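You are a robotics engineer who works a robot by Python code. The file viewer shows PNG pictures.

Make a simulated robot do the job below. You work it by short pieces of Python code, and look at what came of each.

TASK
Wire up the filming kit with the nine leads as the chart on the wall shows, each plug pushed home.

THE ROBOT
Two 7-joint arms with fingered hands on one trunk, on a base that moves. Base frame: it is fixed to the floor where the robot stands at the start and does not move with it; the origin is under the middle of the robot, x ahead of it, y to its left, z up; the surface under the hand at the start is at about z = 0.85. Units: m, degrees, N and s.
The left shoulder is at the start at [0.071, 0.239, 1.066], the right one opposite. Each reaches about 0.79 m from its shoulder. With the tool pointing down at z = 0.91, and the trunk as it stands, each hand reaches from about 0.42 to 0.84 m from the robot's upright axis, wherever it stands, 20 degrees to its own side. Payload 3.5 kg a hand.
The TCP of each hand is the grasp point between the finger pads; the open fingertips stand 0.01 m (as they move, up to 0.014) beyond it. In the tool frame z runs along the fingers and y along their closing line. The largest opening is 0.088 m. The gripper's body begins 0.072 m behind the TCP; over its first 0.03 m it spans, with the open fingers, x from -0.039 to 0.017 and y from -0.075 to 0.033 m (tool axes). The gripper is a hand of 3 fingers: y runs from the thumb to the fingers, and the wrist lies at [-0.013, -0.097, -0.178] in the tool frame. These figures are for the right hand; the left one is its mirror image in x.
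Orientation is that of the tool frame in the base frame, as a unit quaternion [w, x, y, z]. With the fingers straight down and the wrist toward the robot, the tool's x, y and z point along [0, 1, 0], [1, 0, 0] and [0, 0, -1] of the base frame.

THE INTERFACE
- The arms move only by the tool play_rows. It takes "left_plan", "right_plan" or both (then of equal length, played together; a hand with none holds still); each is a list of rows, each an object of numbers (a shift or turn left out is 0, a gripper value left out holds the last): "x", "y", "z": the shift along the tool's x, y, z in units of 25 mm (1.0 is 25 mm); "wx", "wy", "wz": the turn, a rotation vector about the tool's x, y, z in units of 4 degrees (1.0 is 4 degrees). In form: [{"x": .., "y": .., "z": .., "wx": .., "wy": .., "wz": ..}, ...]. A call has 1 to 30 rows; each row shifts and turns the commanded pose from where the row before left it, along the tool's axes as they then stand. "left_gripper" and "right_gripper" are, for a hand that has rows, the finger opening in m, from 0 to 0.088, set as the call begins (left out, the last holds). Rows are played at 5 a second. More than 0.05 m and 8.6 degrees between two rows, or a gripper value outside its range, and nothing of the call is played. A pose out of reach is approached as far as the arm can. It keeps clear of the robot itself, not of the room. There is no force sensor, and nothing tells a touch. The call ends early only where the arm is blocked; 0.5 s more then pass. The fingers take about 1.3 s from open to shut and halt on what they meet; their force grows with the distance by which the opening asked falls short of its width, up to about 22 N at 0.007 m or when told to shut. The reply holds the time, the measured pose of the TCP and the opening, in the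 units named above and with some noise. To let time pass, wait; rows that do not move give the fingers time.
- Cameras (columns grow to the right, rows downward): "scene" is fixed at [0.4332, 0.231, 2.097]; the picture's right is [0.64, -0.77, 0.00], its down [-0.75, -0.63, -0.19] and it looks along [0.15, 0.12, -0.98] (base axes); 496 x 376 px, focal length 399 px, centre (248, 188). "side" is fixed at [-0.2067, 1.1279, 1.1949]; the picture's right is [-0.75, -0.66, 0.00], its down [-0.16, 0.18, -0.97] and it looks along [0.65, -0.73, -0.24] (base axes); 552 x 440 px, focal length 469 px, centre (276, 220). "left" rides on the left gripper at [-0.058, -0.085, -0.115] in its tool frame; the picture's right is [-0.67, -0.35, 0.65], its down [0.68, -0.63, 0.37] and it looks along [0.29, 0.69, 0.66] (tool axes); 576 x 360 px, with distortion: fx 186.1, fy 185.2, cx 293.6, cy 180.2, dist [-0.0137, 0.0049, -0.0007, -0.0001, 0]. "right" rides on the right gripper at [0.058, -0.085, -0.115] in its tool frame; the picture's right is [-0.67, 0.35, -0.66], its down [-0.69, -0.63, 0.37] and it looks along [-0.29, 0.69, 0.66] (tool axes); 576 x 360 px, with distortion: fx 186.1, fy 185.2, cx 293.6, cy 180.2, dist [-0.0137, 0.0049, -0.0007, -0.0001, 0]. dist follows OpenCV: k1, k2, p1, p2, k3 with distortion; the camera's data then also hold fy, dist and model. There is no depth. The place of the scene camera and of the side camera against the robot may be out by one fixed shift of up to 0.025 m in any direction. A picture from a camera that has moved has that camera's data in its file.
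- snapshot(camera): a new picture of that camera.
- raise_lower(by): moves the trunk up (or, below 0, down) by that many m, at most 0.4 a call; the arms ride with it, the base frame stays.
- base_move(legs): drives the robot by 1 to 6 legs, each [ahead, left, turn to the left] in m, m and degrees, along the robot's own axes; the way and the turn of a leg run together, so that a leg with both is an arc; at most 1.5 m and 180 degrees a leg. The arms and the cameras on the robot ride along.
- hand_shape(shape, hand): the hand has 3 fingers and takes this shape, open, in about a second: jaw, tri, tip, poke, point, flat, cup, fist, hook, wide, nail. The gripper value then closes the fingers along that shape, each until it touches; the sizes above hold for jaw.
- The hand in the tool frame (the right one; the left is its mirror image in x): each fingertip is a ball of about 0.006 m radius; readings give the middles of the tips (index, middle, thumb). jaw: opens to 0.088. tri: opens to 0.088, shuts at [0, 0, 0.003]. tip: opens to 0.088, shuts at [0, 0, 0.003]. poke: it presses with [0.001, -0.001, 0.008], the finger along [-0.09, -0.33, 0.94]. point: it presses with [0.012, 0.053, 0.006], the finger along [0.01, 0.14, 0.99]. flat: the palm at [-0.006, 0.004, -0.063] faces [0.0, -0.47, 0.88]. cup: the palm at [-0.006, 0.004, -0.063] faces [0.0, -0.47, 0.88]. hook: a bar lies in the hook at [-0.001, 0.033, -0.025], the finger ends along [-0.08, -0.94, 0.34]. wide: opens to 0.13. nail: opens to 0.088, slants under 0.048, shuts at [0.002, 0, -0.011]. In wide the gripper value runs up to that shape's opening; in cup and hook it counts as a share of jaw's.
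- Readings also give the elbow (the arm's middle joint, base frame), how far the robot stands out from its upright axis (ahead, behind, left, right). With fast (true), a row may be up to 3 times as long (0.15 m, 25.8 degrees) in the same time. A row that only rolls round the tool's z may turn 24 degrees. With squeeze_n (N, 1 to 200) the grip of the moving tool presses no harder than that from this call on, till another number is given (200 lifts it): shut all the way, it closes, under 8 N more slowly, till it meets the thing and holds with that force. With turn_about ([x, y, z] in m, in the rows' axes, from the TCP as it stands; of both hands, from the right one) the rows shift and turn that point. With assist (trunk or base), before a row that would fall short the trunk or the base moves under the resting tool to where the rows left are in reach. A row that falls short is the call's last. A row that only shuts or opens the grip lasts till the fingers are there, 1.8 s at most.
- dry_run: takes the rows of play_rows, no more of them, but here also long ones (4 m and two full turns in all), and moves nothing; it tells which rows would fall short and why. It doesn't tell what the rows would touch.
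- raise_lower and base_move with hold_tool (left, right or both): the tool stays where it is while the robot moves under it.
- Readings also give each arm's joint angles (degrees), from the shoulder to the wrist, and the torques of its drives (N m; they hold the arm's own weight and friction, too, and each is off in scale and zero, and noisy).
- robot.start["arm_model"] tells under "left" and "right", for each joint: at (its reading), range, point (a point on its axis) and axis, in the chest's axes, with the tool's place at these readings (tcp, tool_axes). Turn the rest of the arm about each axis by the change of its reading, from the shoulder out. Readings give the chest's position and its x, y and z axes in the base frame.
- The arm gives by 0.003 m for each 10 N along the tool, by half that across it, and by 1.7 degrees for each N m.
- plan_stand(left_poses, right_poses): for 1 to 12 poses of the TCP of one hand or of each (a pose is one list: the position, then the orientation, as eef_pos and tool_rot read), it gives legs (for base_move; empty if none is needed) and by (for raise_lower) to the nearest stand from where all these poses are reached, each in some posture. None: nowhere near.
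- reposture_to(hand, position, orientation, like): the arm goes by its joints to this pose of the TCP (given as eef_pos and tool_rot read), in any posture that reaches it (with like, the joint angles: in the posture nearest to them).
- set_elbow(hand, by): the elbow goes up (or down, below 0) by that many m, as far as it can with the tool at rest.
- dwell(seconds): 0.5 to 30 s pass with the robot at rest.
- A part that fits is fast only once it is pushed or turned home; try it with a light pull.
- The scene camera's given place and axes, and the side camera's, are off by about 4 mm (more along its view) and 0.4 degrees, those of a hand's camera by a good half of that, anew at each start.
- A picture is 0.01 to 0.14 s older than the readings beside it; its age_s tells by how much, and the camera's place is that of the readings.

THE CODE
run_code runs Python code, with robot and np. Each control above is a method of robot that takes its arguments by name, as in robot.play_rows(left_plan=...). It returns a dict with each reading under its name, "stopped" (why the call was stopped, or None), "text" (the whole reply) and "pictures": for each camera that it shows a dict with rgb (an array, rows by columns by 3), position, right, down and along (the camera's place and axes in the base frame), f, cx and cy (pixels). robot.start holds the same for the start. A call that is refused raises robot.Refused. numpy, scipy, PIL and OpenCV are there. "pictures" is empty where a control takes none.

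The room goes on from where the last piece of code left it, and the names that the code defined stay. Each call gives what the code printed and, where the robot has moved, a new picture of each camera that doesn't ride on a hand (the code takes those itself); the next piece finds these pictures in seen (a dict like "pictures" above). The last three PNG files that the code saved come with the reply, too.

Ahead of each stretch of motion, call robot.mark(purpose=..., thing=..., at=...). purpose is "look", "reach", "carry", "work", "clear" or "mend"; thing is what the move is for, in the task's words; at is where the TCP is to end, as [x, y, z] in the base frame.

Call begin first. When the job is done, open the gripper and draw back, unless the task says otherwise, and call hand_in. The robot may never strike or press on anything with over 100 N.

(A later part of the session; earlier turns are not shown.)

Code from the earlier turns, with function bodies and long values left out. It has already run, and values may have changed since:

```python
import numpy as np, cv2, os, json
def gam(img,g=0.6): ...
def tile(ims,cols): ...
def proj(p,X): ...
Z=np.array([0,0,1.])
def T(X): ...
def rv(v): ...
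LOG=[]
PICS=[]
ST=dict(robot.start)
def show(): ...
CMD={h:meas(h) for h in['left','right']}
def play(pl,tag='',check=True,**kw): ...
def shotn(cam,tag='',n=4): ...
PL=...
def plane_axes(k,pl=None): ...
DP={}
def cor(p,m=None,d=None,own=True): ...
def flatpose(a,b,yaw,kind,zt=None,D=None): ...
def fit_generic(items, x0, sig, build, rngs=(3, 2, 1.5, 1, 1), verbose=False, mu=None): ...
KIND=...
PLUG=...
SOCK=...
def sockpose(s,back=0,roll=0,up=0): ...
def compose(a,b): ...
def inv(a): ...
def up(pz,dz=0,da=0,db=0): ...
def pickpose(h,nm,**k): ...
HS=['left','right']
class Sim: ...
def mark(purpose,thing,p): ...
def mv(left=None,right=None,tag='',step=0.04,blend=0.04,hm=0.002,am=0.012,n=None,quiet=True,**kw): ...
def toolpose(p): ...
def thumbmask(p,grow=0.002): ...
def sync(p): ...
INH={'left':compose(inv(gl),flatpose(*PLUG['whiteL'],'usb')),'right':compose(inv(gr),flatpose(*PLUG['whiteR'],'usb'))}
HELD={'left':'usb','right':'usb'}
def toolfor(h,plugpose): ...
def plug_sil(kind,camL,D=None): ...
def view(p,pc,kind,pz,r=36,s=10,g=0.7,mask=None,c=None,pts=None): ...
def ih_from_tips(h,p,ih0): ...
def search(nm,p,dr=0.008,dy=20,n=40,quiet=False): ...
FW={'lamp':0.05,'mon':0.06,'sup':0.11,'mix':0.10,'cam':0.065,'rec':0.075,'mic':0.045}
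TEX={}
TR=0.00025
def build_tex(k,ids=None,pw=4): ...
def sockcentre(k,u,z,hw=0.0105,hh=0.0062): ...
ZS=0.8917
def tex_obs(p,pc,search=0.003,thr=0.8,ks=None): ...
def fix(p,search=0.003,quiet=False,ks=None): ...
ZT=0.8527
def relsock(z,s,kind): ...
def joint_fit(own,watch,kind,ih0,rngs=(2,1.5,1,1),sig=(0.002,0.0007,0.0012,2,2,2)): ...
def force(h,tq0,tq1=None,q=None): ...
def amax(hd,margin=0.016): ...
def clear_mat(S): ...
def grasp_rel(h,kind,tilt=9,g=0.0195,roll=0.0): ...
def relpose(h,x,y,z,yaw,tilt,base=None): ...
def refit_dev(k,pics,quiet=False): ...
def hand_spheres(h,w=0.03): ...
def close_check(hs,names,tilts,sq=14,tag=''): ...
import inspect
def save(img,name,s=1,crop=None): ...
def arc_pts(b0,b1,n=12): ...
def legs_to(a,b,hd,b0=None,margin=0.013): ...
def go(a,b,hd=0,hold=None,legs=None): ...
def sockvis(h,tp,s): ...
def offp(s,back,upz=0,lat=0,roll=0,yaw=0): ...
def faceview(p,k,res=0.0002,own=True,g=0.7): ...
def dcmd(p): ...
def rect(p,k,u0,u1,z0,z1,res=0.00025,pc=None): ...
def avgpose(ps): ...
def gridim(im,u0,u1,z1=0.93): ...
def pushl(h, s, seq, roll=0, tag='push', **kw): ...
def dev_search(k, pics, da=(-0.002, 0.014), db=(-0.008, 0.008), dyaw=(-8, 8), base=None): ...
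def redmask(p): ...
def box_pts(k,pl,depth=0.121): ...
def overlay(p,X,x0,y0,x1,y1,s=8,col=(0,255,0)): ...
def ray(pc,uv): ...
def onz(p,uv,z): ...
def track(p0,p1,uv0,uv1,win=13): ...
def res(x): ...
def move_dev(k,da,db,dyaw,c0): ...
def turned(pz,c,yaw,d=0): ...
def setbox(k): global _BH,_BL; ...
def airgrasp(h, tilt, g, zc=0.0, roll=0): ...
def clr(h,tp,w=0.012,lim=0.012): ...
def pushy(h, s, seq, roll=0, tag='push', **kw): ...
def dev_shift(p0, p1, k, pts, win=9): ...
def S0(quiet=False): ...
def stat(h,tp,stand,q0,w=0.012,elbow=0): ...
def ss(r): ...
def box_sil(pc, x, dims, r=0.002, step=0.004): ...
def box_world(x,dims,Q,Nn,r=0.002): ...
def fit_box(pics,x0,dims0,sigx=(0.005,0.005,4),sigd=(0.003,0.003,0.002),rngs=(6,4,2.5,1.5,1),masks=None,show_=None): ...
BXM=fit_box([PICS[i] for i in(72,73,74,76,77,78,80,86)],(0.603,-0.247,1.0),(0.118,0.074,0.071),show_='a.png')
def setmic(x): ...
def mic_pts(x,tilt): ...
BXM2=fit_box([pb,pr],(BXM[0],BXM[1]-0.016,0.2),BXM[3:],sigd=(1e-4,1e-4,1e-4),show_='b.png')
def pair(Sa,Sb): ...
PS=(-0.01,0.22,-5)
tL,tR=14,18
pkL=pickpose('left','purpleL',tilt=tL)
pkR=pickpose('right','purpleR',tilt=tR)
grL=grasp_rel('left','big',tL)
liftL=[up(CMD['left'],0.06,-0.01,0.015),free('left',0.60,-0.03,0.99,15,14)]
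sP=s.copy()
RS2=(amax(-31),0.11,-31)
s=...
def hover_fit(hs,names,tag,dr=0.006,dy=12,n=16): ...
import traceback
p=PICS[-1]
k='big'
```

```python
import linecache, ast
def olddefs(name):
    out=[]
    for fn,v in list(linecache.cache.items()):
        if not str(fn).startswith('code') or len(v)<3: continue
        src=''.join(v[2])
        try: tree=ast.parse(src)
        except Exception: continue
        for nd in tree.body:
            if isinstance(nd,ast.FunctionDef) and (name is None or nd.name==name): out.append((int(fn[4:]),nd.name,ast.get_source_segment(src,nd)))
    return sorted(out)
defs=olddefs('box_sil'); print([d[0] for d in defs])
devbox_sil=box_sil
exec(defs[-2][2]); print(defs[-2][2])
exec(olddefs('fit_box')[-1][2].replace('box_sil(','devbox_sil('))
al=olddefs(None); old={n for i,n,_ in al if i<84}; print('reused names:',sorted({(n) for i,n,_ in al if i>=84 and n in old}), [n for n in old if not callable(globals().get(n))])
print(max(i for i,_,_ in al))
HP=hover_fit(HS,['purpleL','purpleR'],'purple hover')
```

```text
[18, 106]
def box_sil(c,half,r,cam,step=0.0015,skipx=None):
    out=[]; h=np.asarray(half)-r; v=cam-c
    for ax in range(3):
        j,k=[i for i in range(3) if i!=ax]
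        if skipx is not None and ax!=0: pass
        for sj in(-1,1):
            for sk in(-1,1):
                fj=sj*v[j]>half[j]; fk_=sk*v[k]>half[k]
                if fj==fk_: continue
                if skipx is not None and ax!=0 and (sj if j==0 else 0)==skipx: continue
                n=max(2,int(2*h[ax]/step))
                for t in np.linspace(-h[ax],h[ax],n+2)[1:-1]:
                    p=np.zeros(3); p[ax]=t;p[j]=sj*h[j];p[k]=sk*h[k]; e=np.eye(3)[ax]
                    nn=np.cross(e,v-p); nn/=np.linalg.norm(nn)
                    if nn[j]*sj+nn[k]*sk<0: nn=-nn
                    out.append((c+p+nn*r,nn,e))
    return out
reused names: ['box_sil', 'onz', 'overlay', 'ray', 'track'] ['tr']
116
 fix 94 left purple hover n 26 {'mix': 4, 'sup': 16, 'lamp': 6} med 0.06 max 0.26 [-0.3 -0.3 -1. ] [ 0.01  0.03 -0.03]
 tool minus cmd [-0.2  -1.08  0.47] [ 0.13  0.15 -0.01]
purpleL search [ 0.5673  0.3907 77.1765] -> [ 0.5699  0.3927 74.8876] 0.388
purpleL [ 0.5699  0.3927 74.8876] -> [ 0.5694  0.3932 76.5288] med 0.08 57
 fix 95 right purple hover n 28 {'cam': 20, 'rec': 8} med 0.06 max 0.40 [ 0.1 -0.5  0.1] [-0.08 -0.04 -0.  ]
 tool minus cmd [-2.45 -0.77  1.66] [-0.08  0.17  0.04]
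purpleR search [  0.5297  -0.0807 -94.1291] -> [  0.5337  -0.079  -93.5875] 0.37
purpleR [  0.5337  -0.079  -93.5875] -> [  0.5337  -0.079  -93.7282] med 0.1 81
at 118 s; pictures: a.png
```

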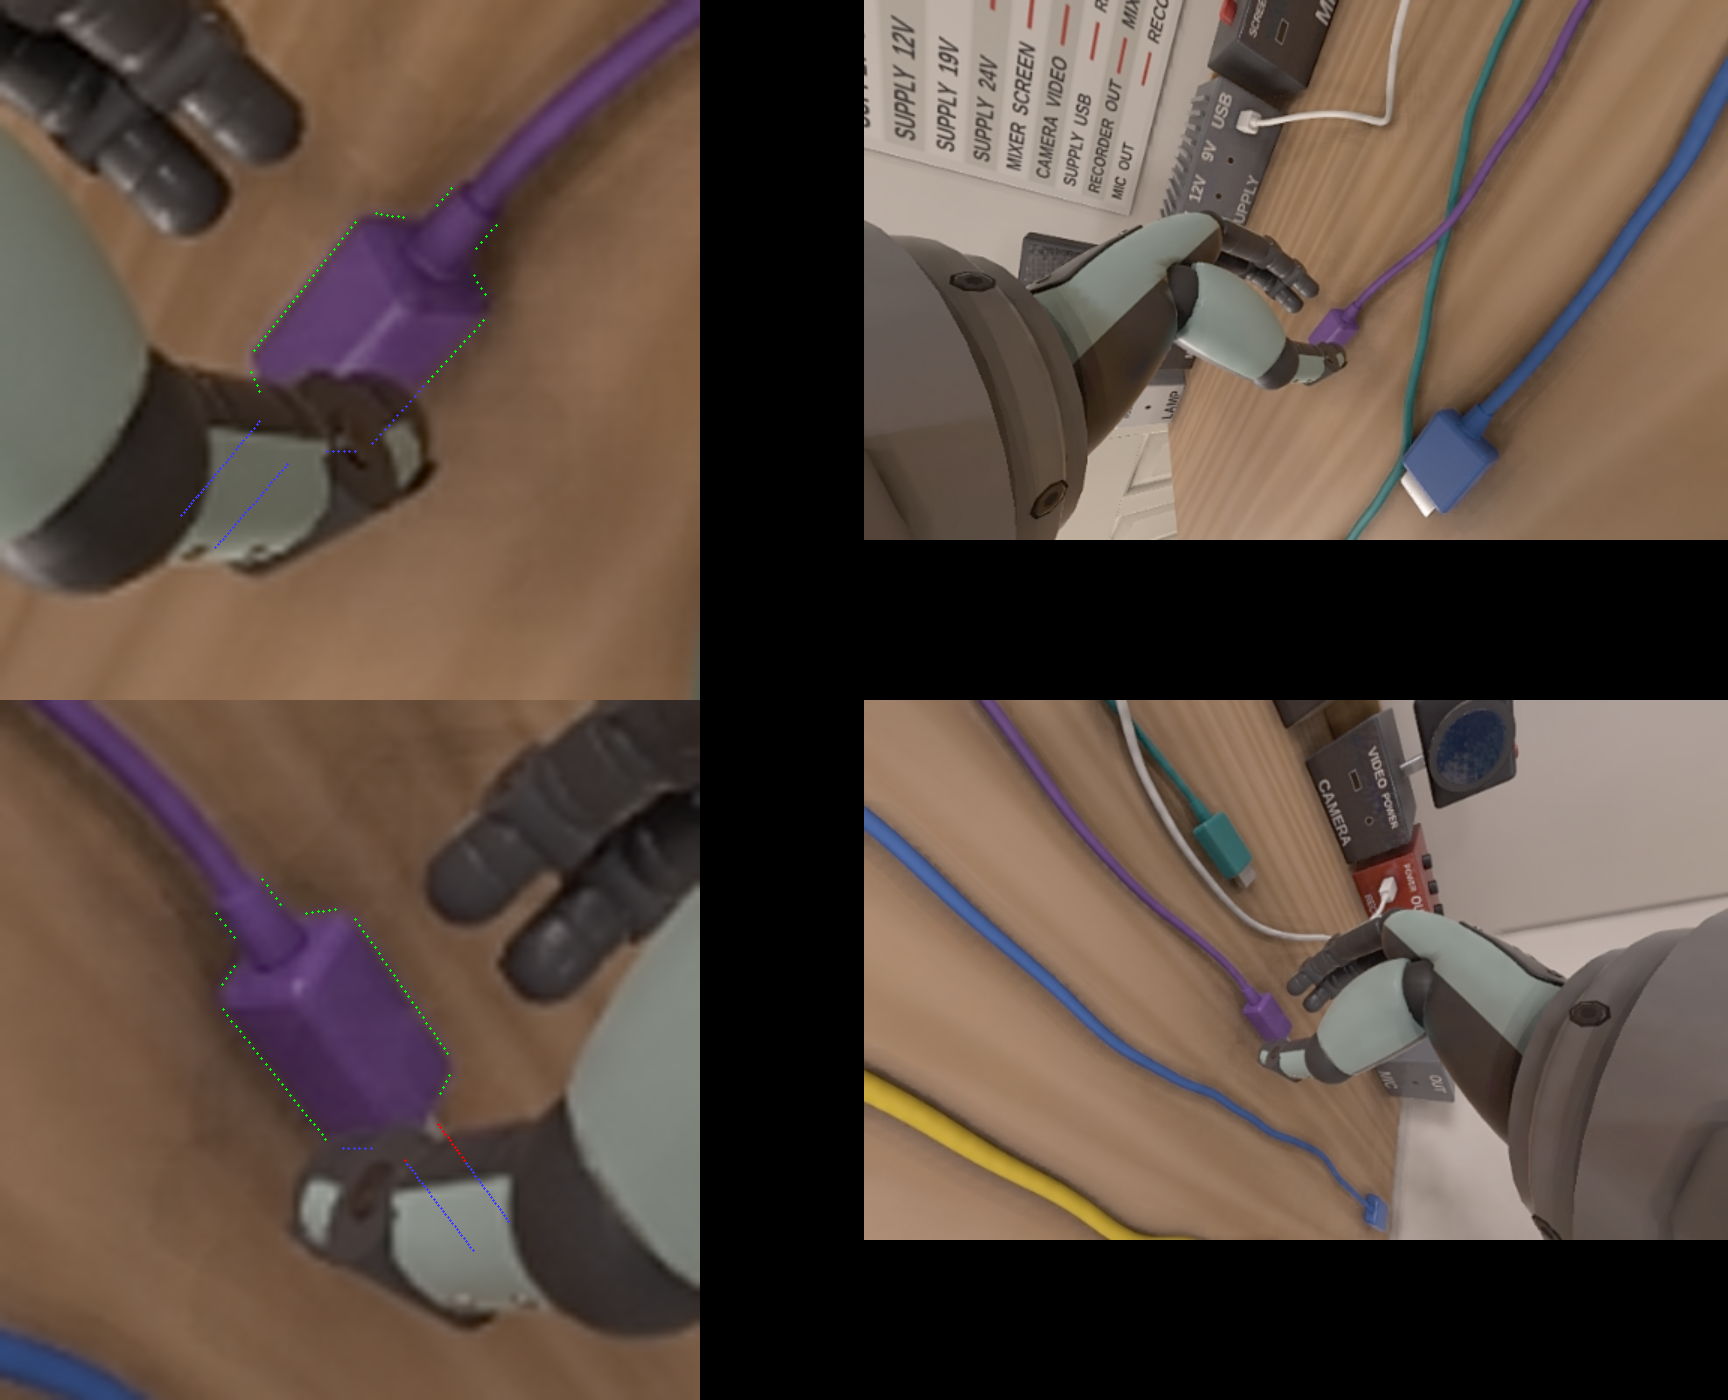

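```python
import re
cur={}
for i,n,src in al: cur[n]=(i,src)
for nm in('onz','overlay','ray','track','tr'):
    print(nm,[n for n,(i,src) in cur.items() if i<84 and re.search(r'(?<![\w.])'+nm+r'\(',src) and n!=nm])
for h in HS: sync(HP[h])
def pickz(h,nm,tilt,z,g=0.0195): p,R=pickpose(h,nm,tilt=tilt,g=g); p=p.copy(); p[2]=z; return p,R
pkL=pickz('left','purpleL',tL,0.862); pkR=pickz('right','purpleR',tR,0.8622)
play({'left':[up(pkL,0.008),up(pkL,0.002),pkL],'right':[up(pkR,0.008),up(pkR,0.002),pkR]},'down')
HP=hover_fit(HS,['purpleL','purpleR'],'purple down',0.001,2,3)
for h,nm in zip(HS,['purpleL','purpleR']):
    tp=toolpose(HP[h]); fp=flatpose(*PLUG[nm],'big'); print(h,np.round([(tp[0]+tp[1]@np.array(t)-fp[0])@fp[1]*1000 for t in ST[h+'_fingertips']],1).tolist())
```

```text
onz []
overlay []
ray ['tri', 'onplane']
track []
tr []
  down left at [0.5668 0.3745 0.8623] err mm [0.7 1.3 0.3] deg [-0.12 -0.36  0.21] w 0.0307
  down right at [ 0.5357 -0.0577  0.8627] err mm [-0.8  1.   0.5] deg [ 0.16 -0.24  0.08] w 0.0296
 fix 96 left purple down n 23 {'mix': 1, 'sup': 16, 'lamp': 6} med 0.06 max 0.22 [ 0.9  0.3 -0.9] [-0.04  0.   -0.03]
 tool minus cmd [0.34 1.11 0.07] [-0.08 -0.38  0.13]
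purpleL search [ 0.5694  0.3932 76.5288] -> [ 0.5693  0.3931 76.7179] 0.381
purpleL [ 0.5693  0.3931 76.7179] -> [ 0.5693  0.3931 76.7968] med 0.12 58
 fix 97 right purple down n 27 {'cam': 20, 'rec': 7} med 0.06 max 0.26 [ 0.2 -0.8  0.4] [-0.08 -0.05 -0.01]
 tool minus cmd [0.26 0.76 0.33] [ 0.17 -0.14  0.17]
purpleR search [  0.5337  -0.079  -93.7282] -> [  0.5336  -0.0791 -94.4086] 0.366
purpleR [  0.5336  -0.0791 -94.4086] -> [  0.5336  -0.0791 -94.4748] med 0.07 51
left [[-23.3, -22.8, -2.0], [-9.1, -23.1, 0.1], [-18.3, 20.8, 0.2]]
right [[-25.9, 23.7, -1.8], [-11.9, 23.8, 2.6], [-20.0, -20.8, -0.2]]
at 119 s; pictures: scene, side, a.png
```

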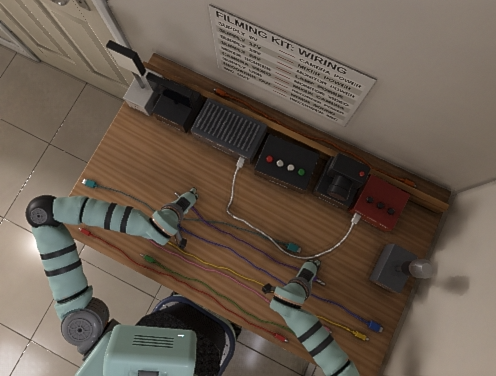

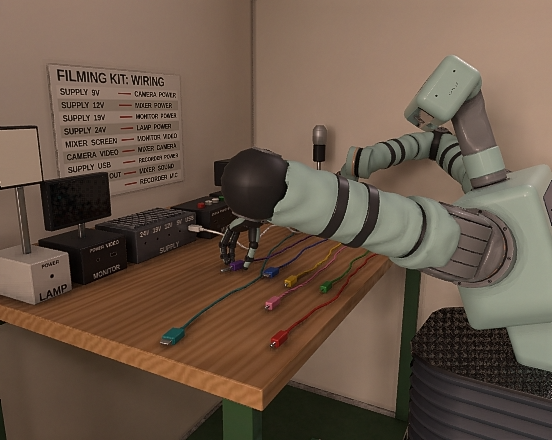

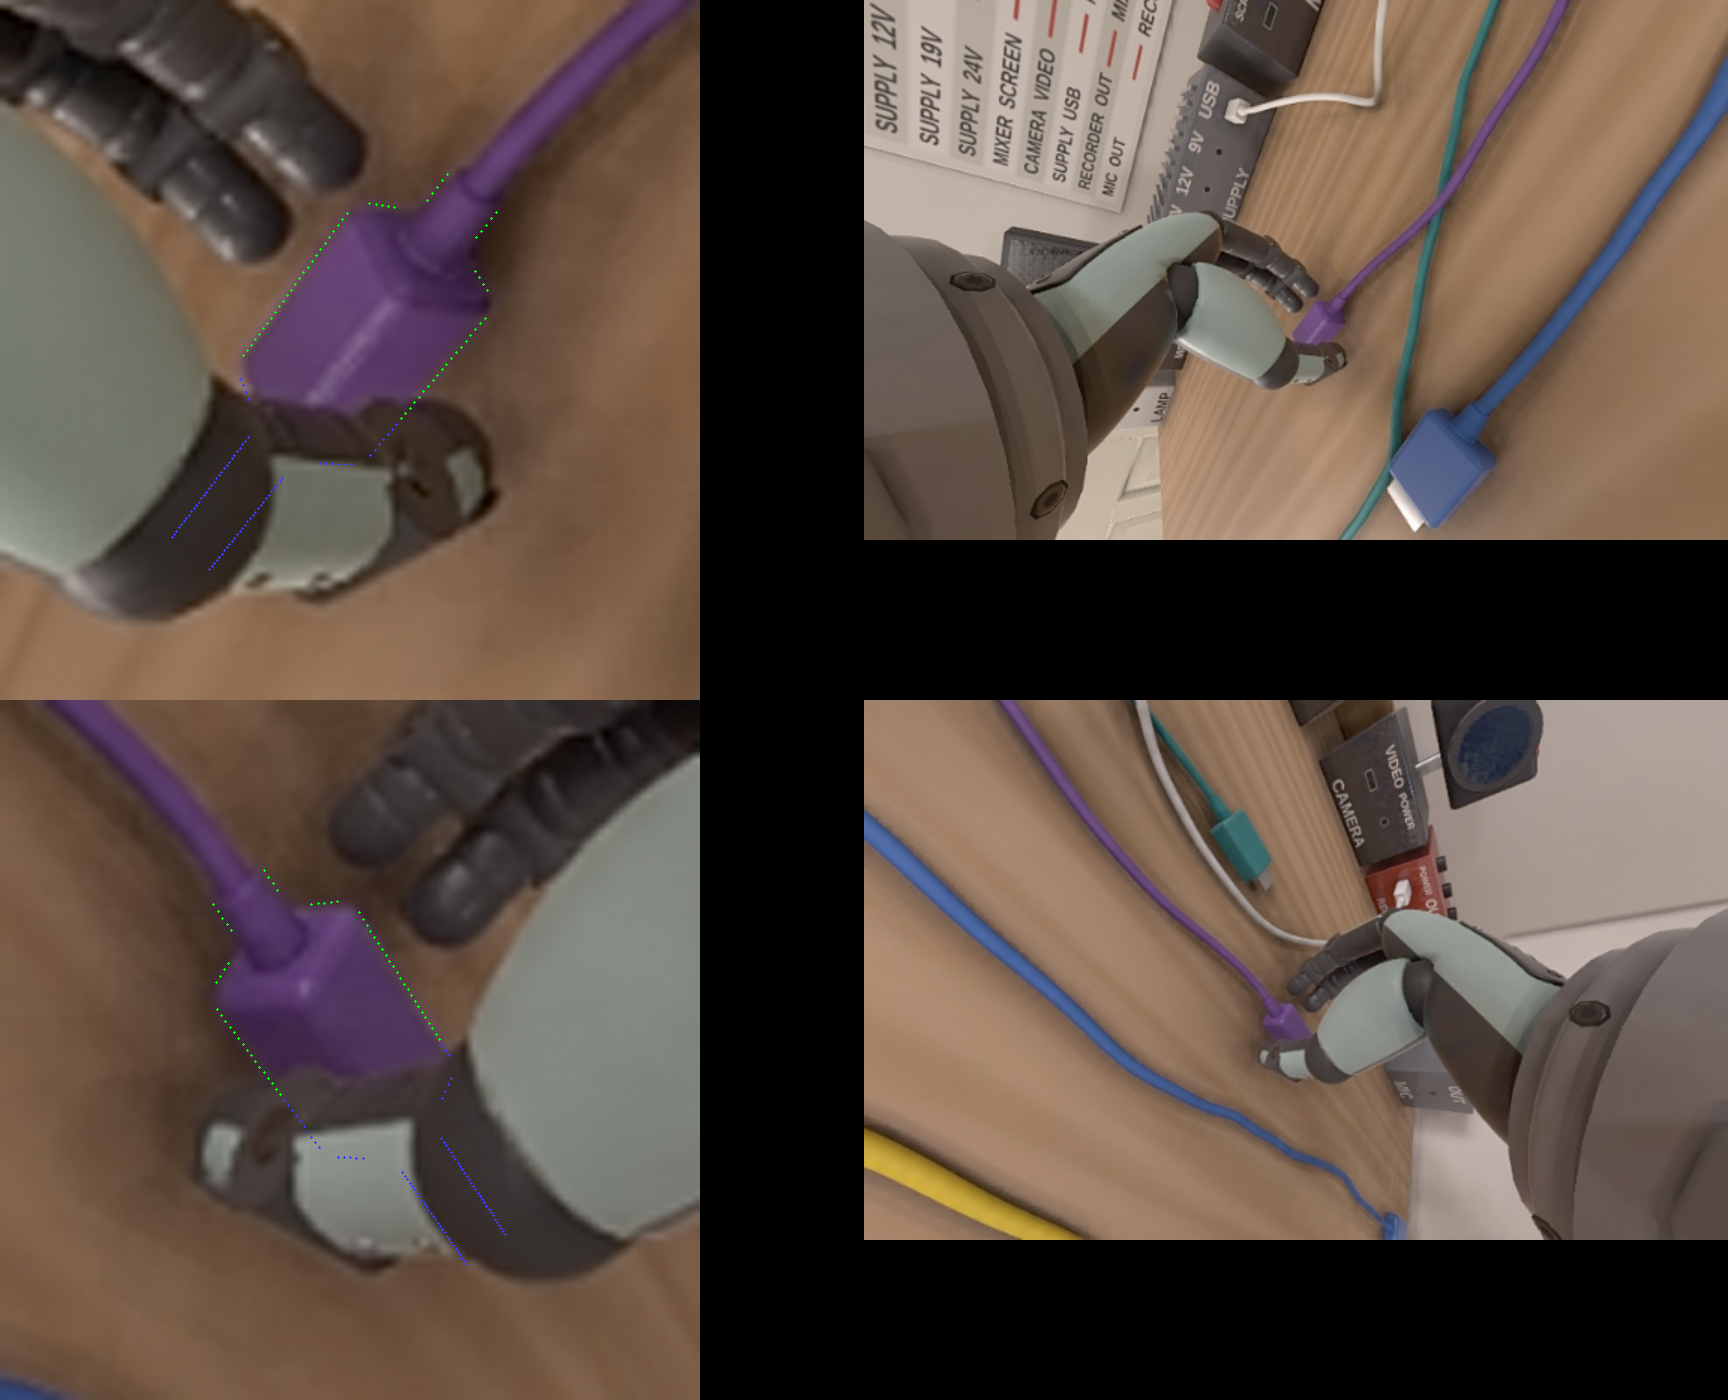

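```python
def close2(hs,names,tilts,shift={},sq=14,tag='closed'):
    pl={h:[(CMD[h][0]+shift.get(h,0),CMD[h][1])]*4 for h in hs}
    play(pl,'close',check=False,squeeze_n=sq,**{h+'_gripper':0.0 for h in hs}); ims=[]; out={}
    for h,nm,t in zip(hs,names,tilts):
        kind=KIND[nm[:-1]]; HELD[h]=kind; p=fix(shotn(h,tag),quiet=True); i0=compose(inv(toolpose(p)),flatpose(*PLUG[nm],kind)); i0=(i0[0],inv(grasp_rel(h,kind,t))[1])
        ih,zo,zw,ms=joint_fit(p,[],kind,ih_from_tips(h,p,i0),(4,3,2,1.5,1,1)); INH[h]=ih; out[h]=p
        print('  plug z over table %.1f, tool-cmd'%((zo[0][2]-ZT)*1000),np.round(T(toolpose(p)[0]-CMD[h][0])*1000,1)); ims.append(view(p,cor(p),kind,zo,40,9,mask=ms[0]))
    save(tile(ims,2),'b.png'); return out
dL=flatpose(*PLUG['purpleL'],'big')[1][:,0]
CP=close2(HS,['purpleL','purpleR'],[tL,tR],{'left':-dL*0.0014})
```

```text
close left at [0.5663 0.3728 0.8613] err mm [ 0.5  1.  -0.7] deg [-0.12 -0.36  0.21] w 0.0116
  close right at [ 0.5358 -0.0577  0.863 ] err mm [-0.7  1.   0.8] deg [ 0.23 -0.33  0.1 ] w 0.0104
 joint left in hand [ 0.0192 -0.0027  0.0068] rot [0.1 0.  0.9] cams differ [0. 0. 0.] med 0.14 46 sd [0.45 0.55 0.63] [1.8 1.4 1.2] tips [[-24.4, -11.6, -3.0], [-10.8, -12.9, 2.0], [-19.4, 13.5, -1.0]]
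  plug z over table 7.0, tool-cmd [ 0.4  0.8 -0.3]
 joint right in hand [-0.019  -0.0007  0.0082] rot [ 0.7 -0.9  0.7] cams differ [0. 0. 0.] med 0.08 46 sd [0.44 0.53 0.61] [1.7 1.4 1.1] tips [[-23.7, 11.7, -2.8], [-10.1, 11.6, 2.2], [-20.0, -12.3, -0.4]]
  plug z over table 8.4, tool-cmd [0.3 0.8 0.9]
at 121 s; pictures: scene, side, b.png
```

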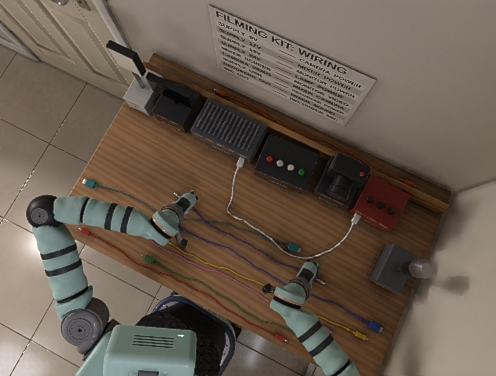

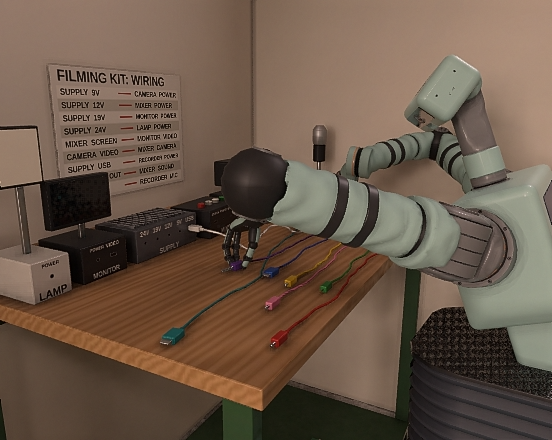

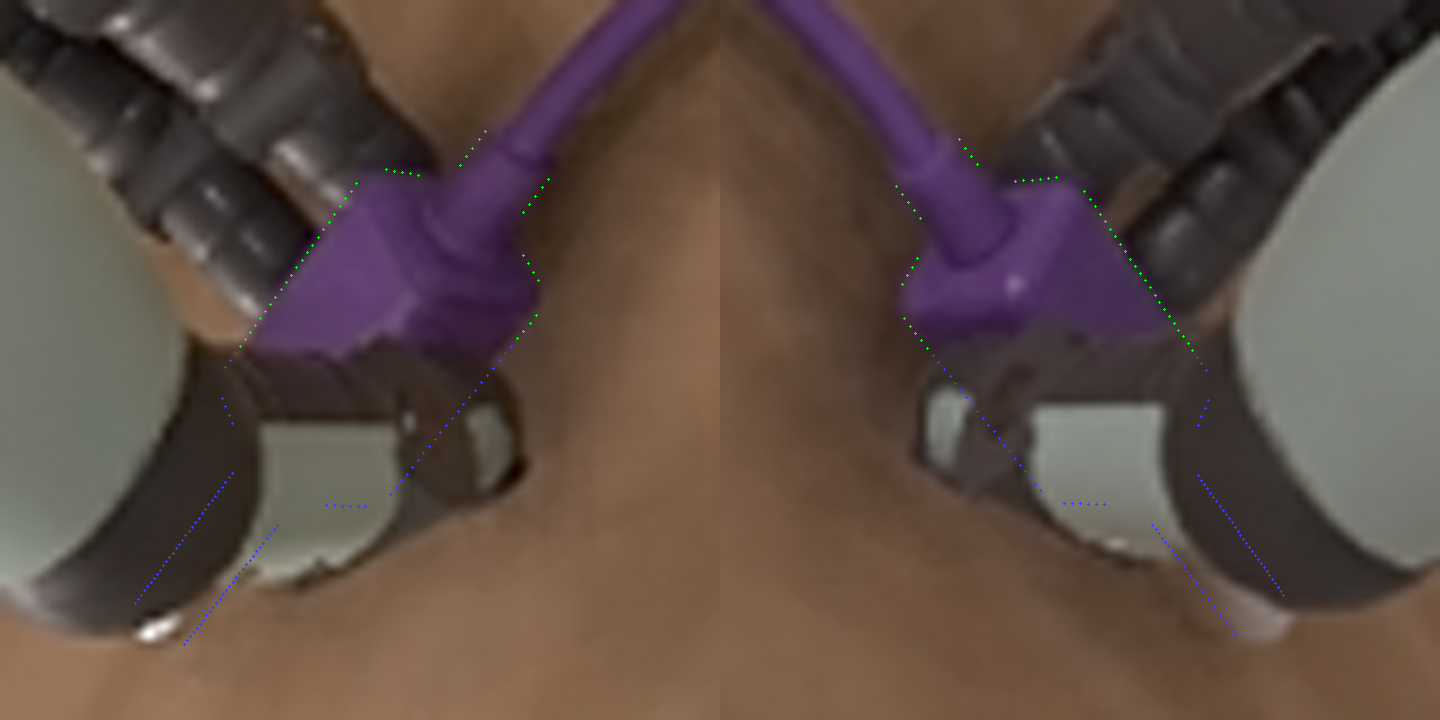

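```python
mark('carry','purple lead: plug to RECORDER MIC',toolfor('left',sockpose('rec MIC',0.036))[0])
cL=relpose('left',0.62,0.22,0.98,25,tL); cR=relpose('right',0.53,0.03,1.0,-85,30)
s=S0(); s.move(left=[up(CMD['left'],0.04,0,-0.012),cL],right=[up(CMD['right'],0.04,0,0.012),cR]); s.go(*RS2); print(legs_to(*RS2))
assert s.log[-1][1]['right']['ca'][0]>0.04
mv(left=[up(CMD['left'],0.04,0,-0.012),cL],right=[up(CMD['right'],0.04,0,0.012),cR],tag='lift')
go(*RS2); show()
def both_check(hs=HS,tag='',name='a.png',ks=None):
    ims=[]; out={}
    for h in hs:
        p=fix(shotn(h,tag,5),ks=ks); dcmd(p); out[h]=p
        if HELD.get(h):
            ih,zo,zw,ms=joint_fit(p,[],HELD[h],INH[h],(4,3,2,1.5,1,1)); INH[h]=ih; ims.append(view(p,cor(p),HELD[h],zo,45,6,mask=ms[0]))
        else: ims.append(np.zeros((540,540,3)))
        ims.append(cv2.resize(gam(p),None,fx=1.5,fy=1.5))
    save(np.vstack([np.hstack(ims[i:i+2]) for i in range(0,len(ims),2)]),name); return out
BP=both_check(tag='at RS2')
```

```text
move | arms apart 106
   l lim 20(j4) q4 93 sv 0.096 hand 40 idx3/table arm 110 flange/table q [117  81 -70  93 134 -79  -6] el [0.36 0.65 1.08]
   r lim 19(j1) q4 86 sv 0.100 hand 37 idx3/table arm 52 elbow/rwall q [ 151   29  -92   86  133 -125  111] el [0.35 0.01 1.19]
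base[  0.007   0.11  -31.     -0.076] | arms apart 106
   l lim 30(j5) q4 93 sv 0.096 hand 85 mid/mix arm 72 shoulder/table q [117  81 -70  93 134 -79  -6] el [0.52 0.33 1.08]
   r lim 19(j1) q4 86 sv 0.110 hand 146 idx3/mic arm 62 elbow/rwall q [ 151   29  -92   86  133 -125  111] el [ 0.23 -0.24  1.19]
[[0.04926168255299664, -0.10140501426490495, -26.1]]
  lift left at [0.6288 0.3871 0.9819] err mm [0.3 0.2 1.9] deg [-0.35 -0.4  -0.24] w 0.0107
  lift right at [0.5227 0.2052 0.9998] err mm [ 0.1 -0.2 -0.2] deg [ 0.34 -0.19 -0.22] w 0.0097
legs [[0.049, -0.101, -26.1]]
t 125.6 base [  0.004   0.106 -31.5  ] trunk [-0.075, 0.38] chest [0.0773 0.0634 0.9786] bow 22.0 out [0.65, 0.259, 0.524, 0.293]
left [ 0.6502 -0.0288  0.9794] w 0.0107 elbow [0.5196 0.3317 1.0777] q [116.7, 82.0, -69.7, 94.5, 133.2, -77.5, -6.1]
right [ 0.47   -0.1432  1.0003] w 0.0096 elbow [ 0.2231 -0.2395  1.1873] q [151.8, 29.4, -91.8, 88.3, 132.2, -124.5, 112.3]
 fix 100 left at RS2 n 19 {'cam': 19} med 0.06 max 0.28 [ 0.  -0.2  0.1] [ 0.05  0.   -0.01]
 tool minus cmd [-0.29  2.94  0.35] [-0.02 -0.03  0.  ]
 joint left in hand [ 0.0195 -0.002   0.0051] rot [ 0.2 -0.4 -0.4] cams differ [0. 0. 0.] med 0.09 45 sd [0.43 0.54 0.6 ] [1.7 1.4 1.2] tips [[-24.2, -11.1, -4.6], [-11.5, -11.8, -0.8], [-18.9, 11.0, -1.2]]
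 fix 101 right at RS2 n 7 {'rec': 7} med 0.07 max 0.15 [-0.1  0.2  0.1] [0.01 0.   0.  ]
 tool minus cmd [ 3.75  1.38 -0.75] [-0.25 -0.02 -0.19]
 joint right in hand [-0.0196 -0.0002  0.0079] rot [-0.6 -0.2 -1.3] cams differ [0. 0. 0.] med 0.14 42 sd [0.48 0.56 0.63] [1.8 1.5 1.2] tips [[-25.1, 10.5, -2.2], [-11.4, 11.1, 2.1], [-20.7, -11.3, 0.3]]
at 126 s; pictures: scene, side, a.png
```

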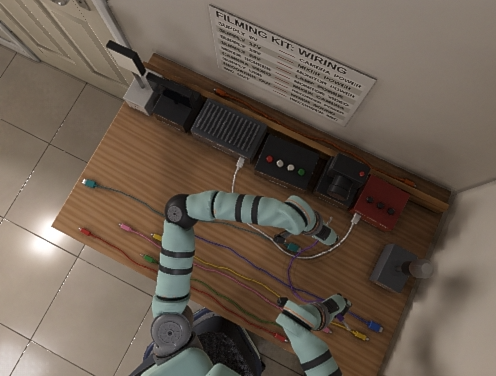

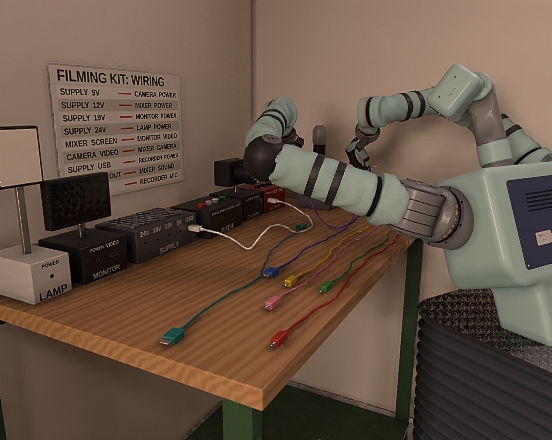

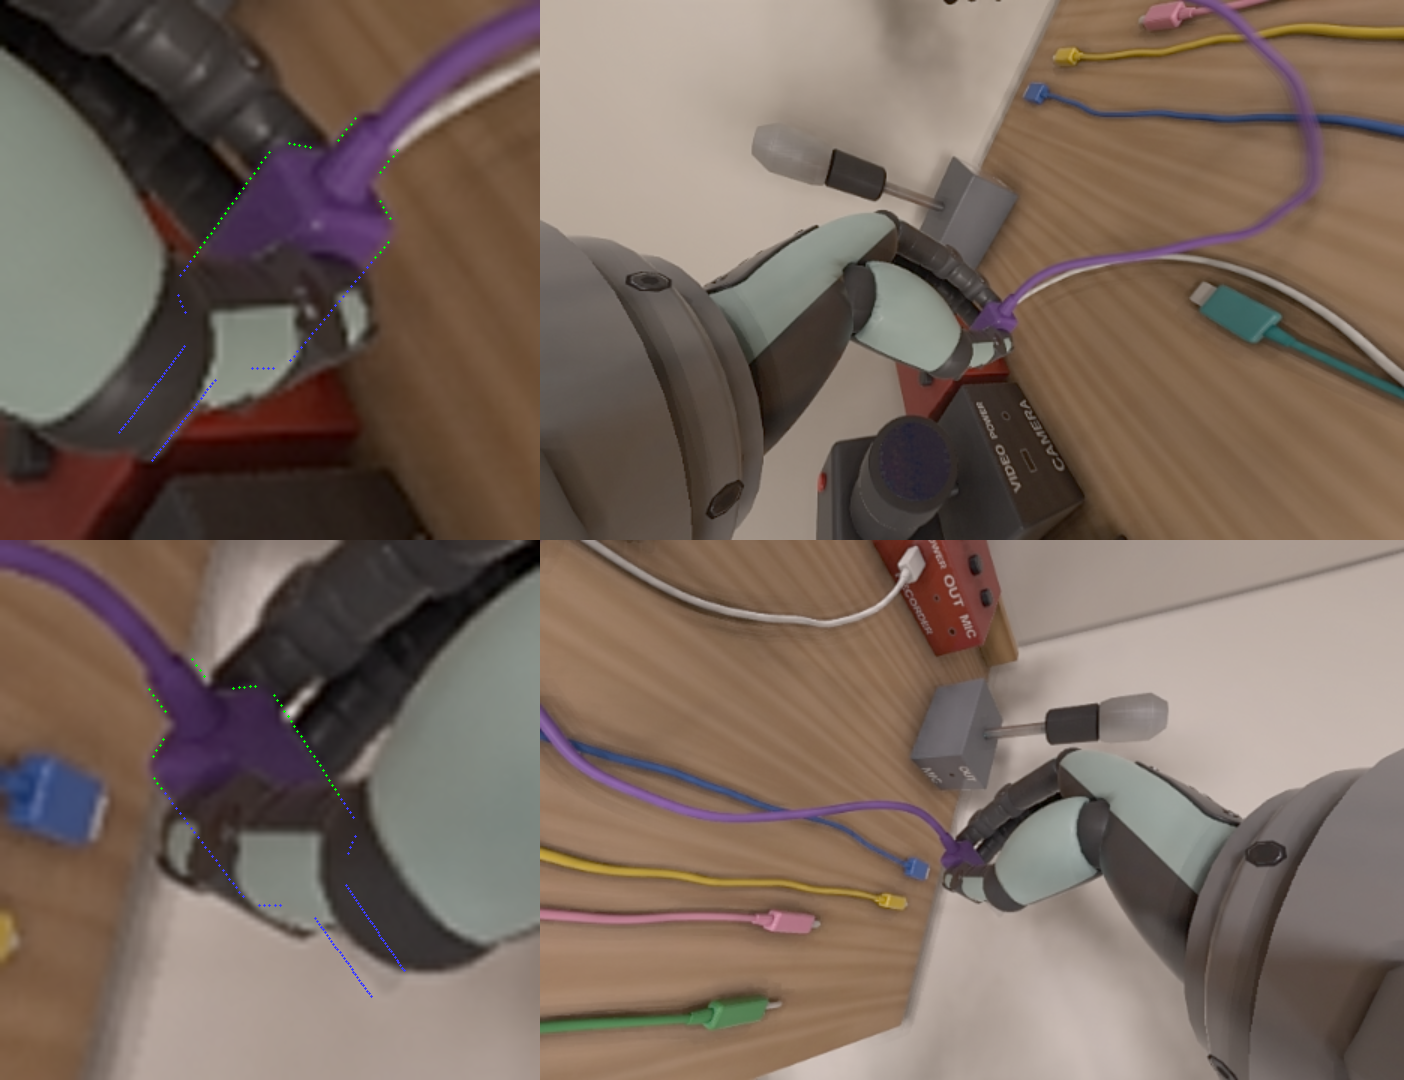

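```python
BIAS={}; NSTAND=[0]
_go1=go
def go(*a,**k):
    o=_go1(*a,**k); NSTAND[0]+=1; return o
def fix(p,search=0.003,quiet=False,ks=None,learn=True):
    key=p.setdefault('stand',(NSTAND[0],p['cam'])); mu3,Cb=BIAS.get(key,(np.zeros(3),np.diag([0.0012,0.0012,0.0005])**2))
    mu=np.r_[mu3,0,0,0]; C=np.zeros((6,6)); C[:3,:3]=Cb+np.eye(3)*0.0006**2; C[3:,3:]=np.eye(3)*0.07**2; Pi=np.linalg.inv(C)
    DP.pop(p['id'],None); d=mu.copy(); sg=np.array([0.0007]*3+[0.06]*3); obs=[]; ks=[k for k in(ks or TEX) if k not in p.get('stale',())]
    for sr_ in(search,0.0015):
        obs=tex_obs(p,cor(p,d=d),sr_,ks=ks)
        if not obs: break
        X=np.array([o[1] for o in obs]); U=np.array([o[2] for o in obs]); f=lambda d:(proj(cor(p,d=d),X)-U).ravel()/0.12
        for it in range(4):
            r=f(d); J=np.array([(f(d+np.eye(6)[a]*sg[a]*1e-2)-r)/(sg[a]*1e-2) for a in range(6)]).T; e=np.repeat(np.linalg.norm(r.reshape(-1,2),axis=1),2); w=1/(1+(e/(10 if it==0 else 2.5))**2)
            Hs=J.T@(J*w[:,None])+Pi; d=d-np.linalg.solve(Hs,J.T@(w*r)+Pi@(d-mu))
    DP[p['id']]=d if obs else mu
    if obs:
        e=np.linalg.norm(f(d).reshape(-1,2),axis=1)*0.12; Cd=np.linalg.inv(Hs)[:3,:3]; p['sd']=np.sqrt(np.linalg.eigvalsh(Cd)[-1])
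        if learn and not p.get('learnt'):
            K=Cb@np.linalg.inv(C[:3,:3]); BIAS[key]=(mu3+K@(d[:3]-mu3),Cb-K@Cb+K@Cd@K.T+np.eye(3)*0.0002**2); p['learnt']=True
        if not quiet: print(' fix',p['id'],p['cam'],p['tag'],{k:sum(o[0]==k for o in obs) for k in set(o[0] for o in obs)},'med %.2f max %.2f'%(np.median(e),e.max()),np.round(T(d[:3])*1000,1),np.round(d[3:],2),'sd %.2f'%(p['sd']*1000))
    elif not quiet: print(' fix',p['id'],'no labels seen')
    return p
for i in range(78,len(PICS)): PICS[i].get('stale',set()).discard('rec')
for i in(100,101): fix(PICS[i])
ids=[88,89,91,95,97,101]
for rnd in range(2):
    refit_dev('rec',[PICS[i] for i in ids]); 
    if rnd==0:
        old=TEX['rec'].copy(); new=build_tex('rec',ids); m=cv2.GaussianBlur(np.tile((np.arange(new.shape[1])>(FW['rec']-0.014)/TR).astype(np.float32),(new.shape[0],1)),(0,0),4); TEX['rec']=(old*(1-m)+new*m).astype(np.float32)
print(PL['rec'],[np.round(sockcentre('rec',SOCK[s][1],ZS,*hw),4) for s,hw in(('rec POWER',(0.0105,0.0062)),('rec OUT',(0.005,0.005)),('rec MIC',(0.006,0.006)))],[SOCK[s][1] for s in('rec POWER','rec OUT','rec MIC')])
save(tile([faceview(PICS[i],'rec',0.00025) for i in(88,89,91,97,101)]+[np.repeat(np.clip(TEX['rec']*25+128,0,255)[...,None],3,2)],2),'b.png')
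```

```text
fix 100 left at RS2 {'cam': 19} med 0.05 max 0.28 [ 0.  -0.3  0.1] [ 0.06  0.01 -0.  ] sd 0.39
 fix 101 right at RS2 {'rec': 7} med 0.07 max 0.14 [-0.2  0.3  0.2] [ 0.01  0.   -0.  ] sd 0.85
 device rec shift a,b mm [-1.16  0.43] yaw 0.09 sd [0.29 0.17] 0.22 med 0.06 n [6, 3, 5, 7, 7, 7]
 device rec shift a,b mm [-0.03  0.01] yaw -0.04 sd [0.27 0.16] 0.11 med 0.042 n [12, 15, 15, 5, 4, 16]
[np.float64(0.7591317173917752), np.float64(-3.738790027359385), np.float64(-0.14363863725201756)] [array([0.035 , 0.8917, 0.9602]), array([-0.0028,  0.892 ,  0.9836]), array([-0.0406,  0.8921,  0.9894])] [np.float64(0.03504199201055449), np.float64(-0.0029580079894455102), np.float64(-0.04095800798944551)]
at 126 s; pictures: b.png
```

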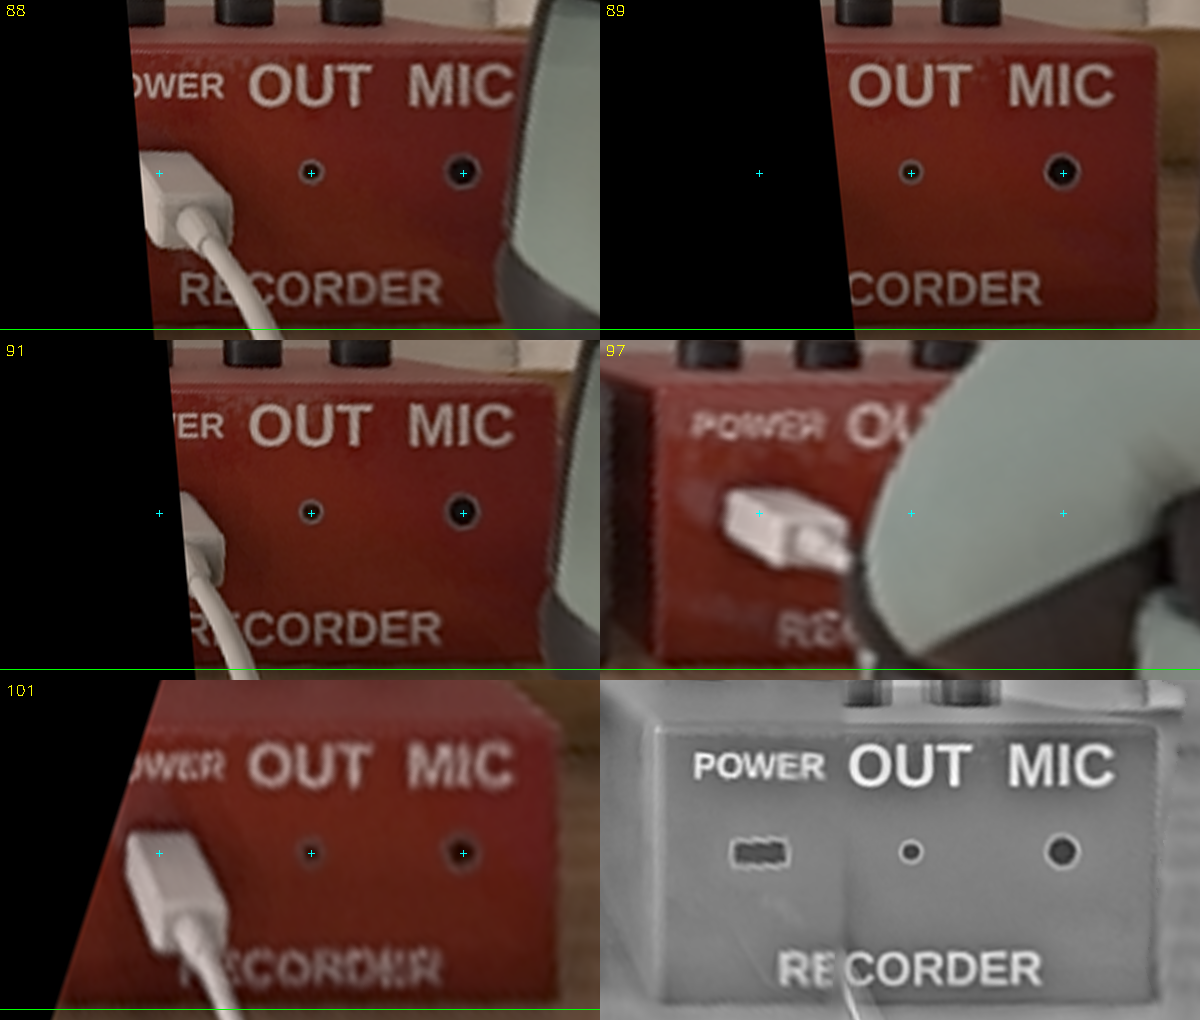

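```python
SZ={'rec MIC':0.0004,'rec OUT':0.0003}; SOCK['rec MIC']=('rec',-0.0406); SOCK['rec OUT']=('rec',-0.0028); setbox('rec')
def sockpose(s,back=0,roll=0,up=0):
    k,u=SOCK[s]; O,U,N=plane_axes(k); R=np.array([N,U,Z]).T
    return O+U*u+Z*(ZS+SZ.get(s,0)+up)-N*back,R@rv([roll,0,0])
for h in HS: sync(PICS[100 if h=='left' else 101])
RO=-12
mv(left=[toolfor('left',offp('rec MIC',0.105,0.04,0.02,-8)),toolfor('left',offp('rec MIC',0.07,0.002,0.002,RO)),toolfor('left',offp('rec MIC',0.038,0,0,RO))],tag='approach',blend=0.02,quiet=False)
def standoff(h,s,tag='',watch=False,name='a.png',ks=None):
    o='left' if h=='right' else 'right'; own=fix(shotn(h,tag,8),ks=ks); dcmd(own); ws=[fix(shotn(o,tag,8),ks=ks)] if watch else []; kind=HELD[h]
    ih,zo,zw,ms=joint_fit(own,ws,kind,INH[h],(4,3,2,1.5,1,1),sig=(0.002,0.001,0.001,2,2,2)); rel=relsock(zo,s,kind); sp=sockpose(s)[0]
    save(tile([view(own,cor(own),kind,zo,45,8,mask=ms[0],pts=[sp],c=proj(cor(own),zo[0]-zo[1][:,0]*0.003)[0]),cv2.resize(gam(own),None,fx=1.6,fy=1.6)]+[view(w,cor(w),kind,zw,24,15,pts=[sp],mask=m) for w,m in zip(ws,ms[1:])],2),name)
    return own,ws,ih,zo
own,ws,ih,zo=standoff('left','rec MIC','MIC 38'); TQ0=np.array(ST['left_joint torques'])
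```

```text
check | arms apart 62
   l lim 33(j5) q4 72 sv 0.070 hand 5 mid3/mic arm 39 wrist/lens q [106  57 -68  72 118 -55 -16] el [0.55 0.21 1.02]
  approach left at [ 0.6989 -0.1798  0.8932] err mm [0.6 2.2 0.4] deg [-0.02  0.26 -0.34] w 0.0107
 fix 102 left MIC 38 {'rec': 9} med 0.03 max 0.09 [1.5 1.9 0.6] [ 0.01 -0.01  0.04] sd 0.28
 tool minus cmd [0.64 4.09 0.48] [ 0.04  0.23 -0.35]
 joint left in hand [ 0.0198 -0.0021  0.0051] rot [ 0.   0.2 -0.2] cams differ [0. 0. 0.] med 0.11 44 sd [0.44 0.61 0.66] [1.7 1.4 1.2] tips [[-25.6, -10.9, -2.9], [-11.7, -11.9, -0.8], [-19.2, 10.8, -1.3]]
 in socket frame: face [-37.4   4.1   0.4] tip [-7.4  3.8  0.2] mm, turn(roll,pitch,yaw) [-12.    0.4  -0.5]
at 128 s; pictures: scene, side, a.png
```

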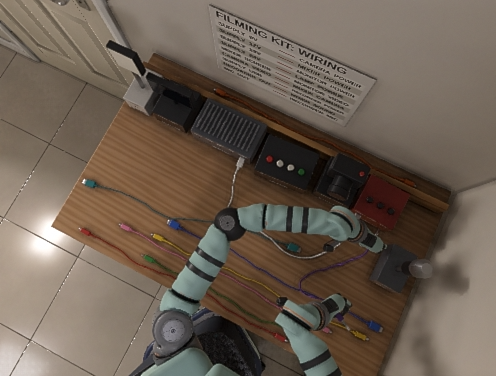

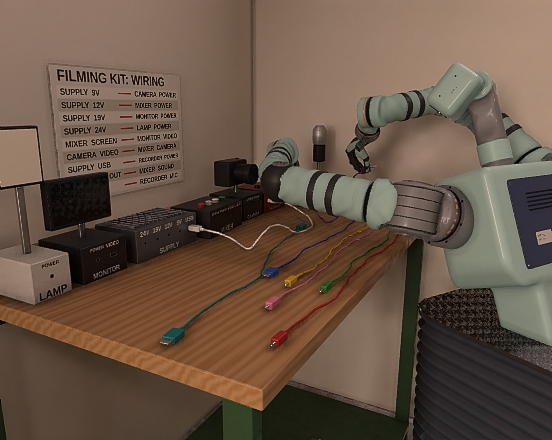

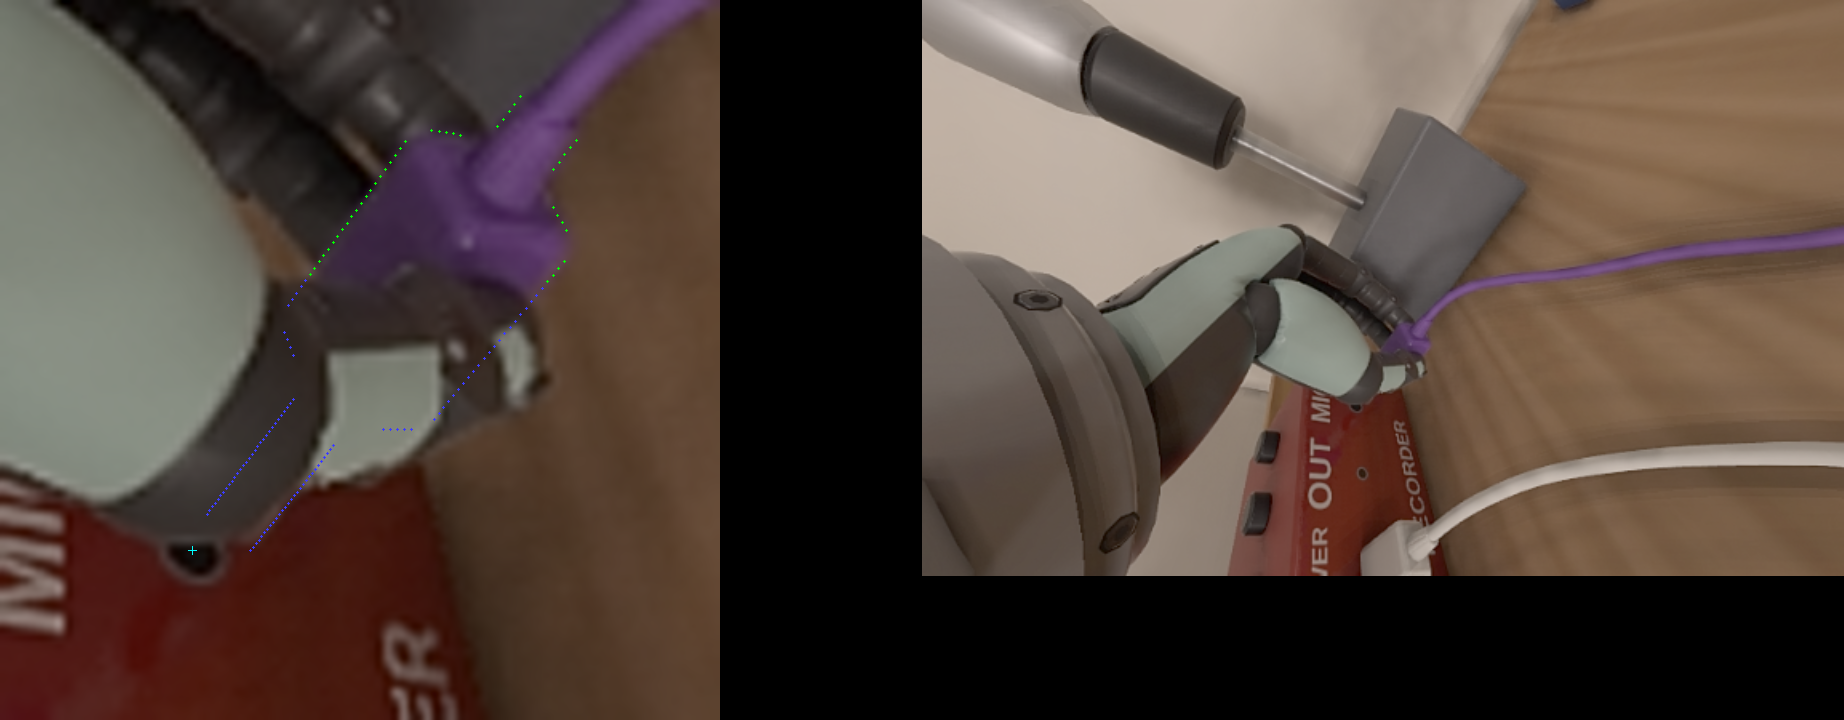

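```python
x_=fit_box([own],BXM2[:3],BXM[3:],sigd=(1e-4,1e-4,1e-4)); print(BXM2[:3]); print(clr('left',toolpose(own),0.0107,0.015))
print(ST['left_joint torques'],[o['left_joint torques'] for t,o in LOG[-4:]])
INH['left']=ih; sync(own)
pushy('left','rec MIC',[(36,0,0,0),(34,0,0,0)],RO,'align')
own,ws,ih,zo=standoff('left','rec MIC','MIC 34',name='b.png'); print(force('left',TQ0))
```

```text
box [ 0.6019 -0.2594 -2.5995  0.1186  0.0749  0.0712] sd [0.1  0.39 0.21 0.1  0.1  0.08] med 0.12 84
[ 0.6026 -0.2609 -3.1499]
[('idx3', 'mic', 9.8), ('mid3', 'mic', 9.3)]
[15.16, 5.1, 5.71, -0.16, 0.14, 0.43, 0.07] [[9.5, 1.68, 4.81, -1.22, -0.2, 0.03, 0.07], [11.35, 2.01, 5.96, -1.65, 0.16, 0.34, 0.04], [10.73, 2.76, 5.84, -1.97, 0.09, 0.39, 0.01], [15.16, 5.1, 5.71, -0.16, 0.14, 0.43, 0.07]]
  align left at [ 0.7021 -0.1854  0.8925] err mm [ 0.  -2.9 -0.3] deg [-0.2  -0.06  0.54] w 0.0092
 fix 103 left MIC 34 {'rec': 9} med 0.02 max 0.21 [ 0.9  1.6 -0.7] [0.01 0.03 0.01] sd 0.26
 tool minus cmd [-0.49 -1.64 -0.17] [-0.2  -0.1   0.57]
 joint left in hand [ 0.0197 -0.0023  0.0054] rot [ 0.  -0.3 -0.5] cams differ [0. 0. 0.] med 0.14 43 sd [0.44 0.6  0.66] [1.8 1.4 1.2] tips [[-25.0, -11.1, -4.1], [-10.1, -11.7, 0.2], [-19.2, 10.5, -0.9]]
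 in socket frame: face [-34.4  -1.3  -0.4] tip [-4.4 -1.3 -0.1] mm, turn(roll,pitch,yaw) [-12.1  -0.6   0.1]
[-0.   0.   0.7]
at 129 s; pictures: scene, side, b.png
```

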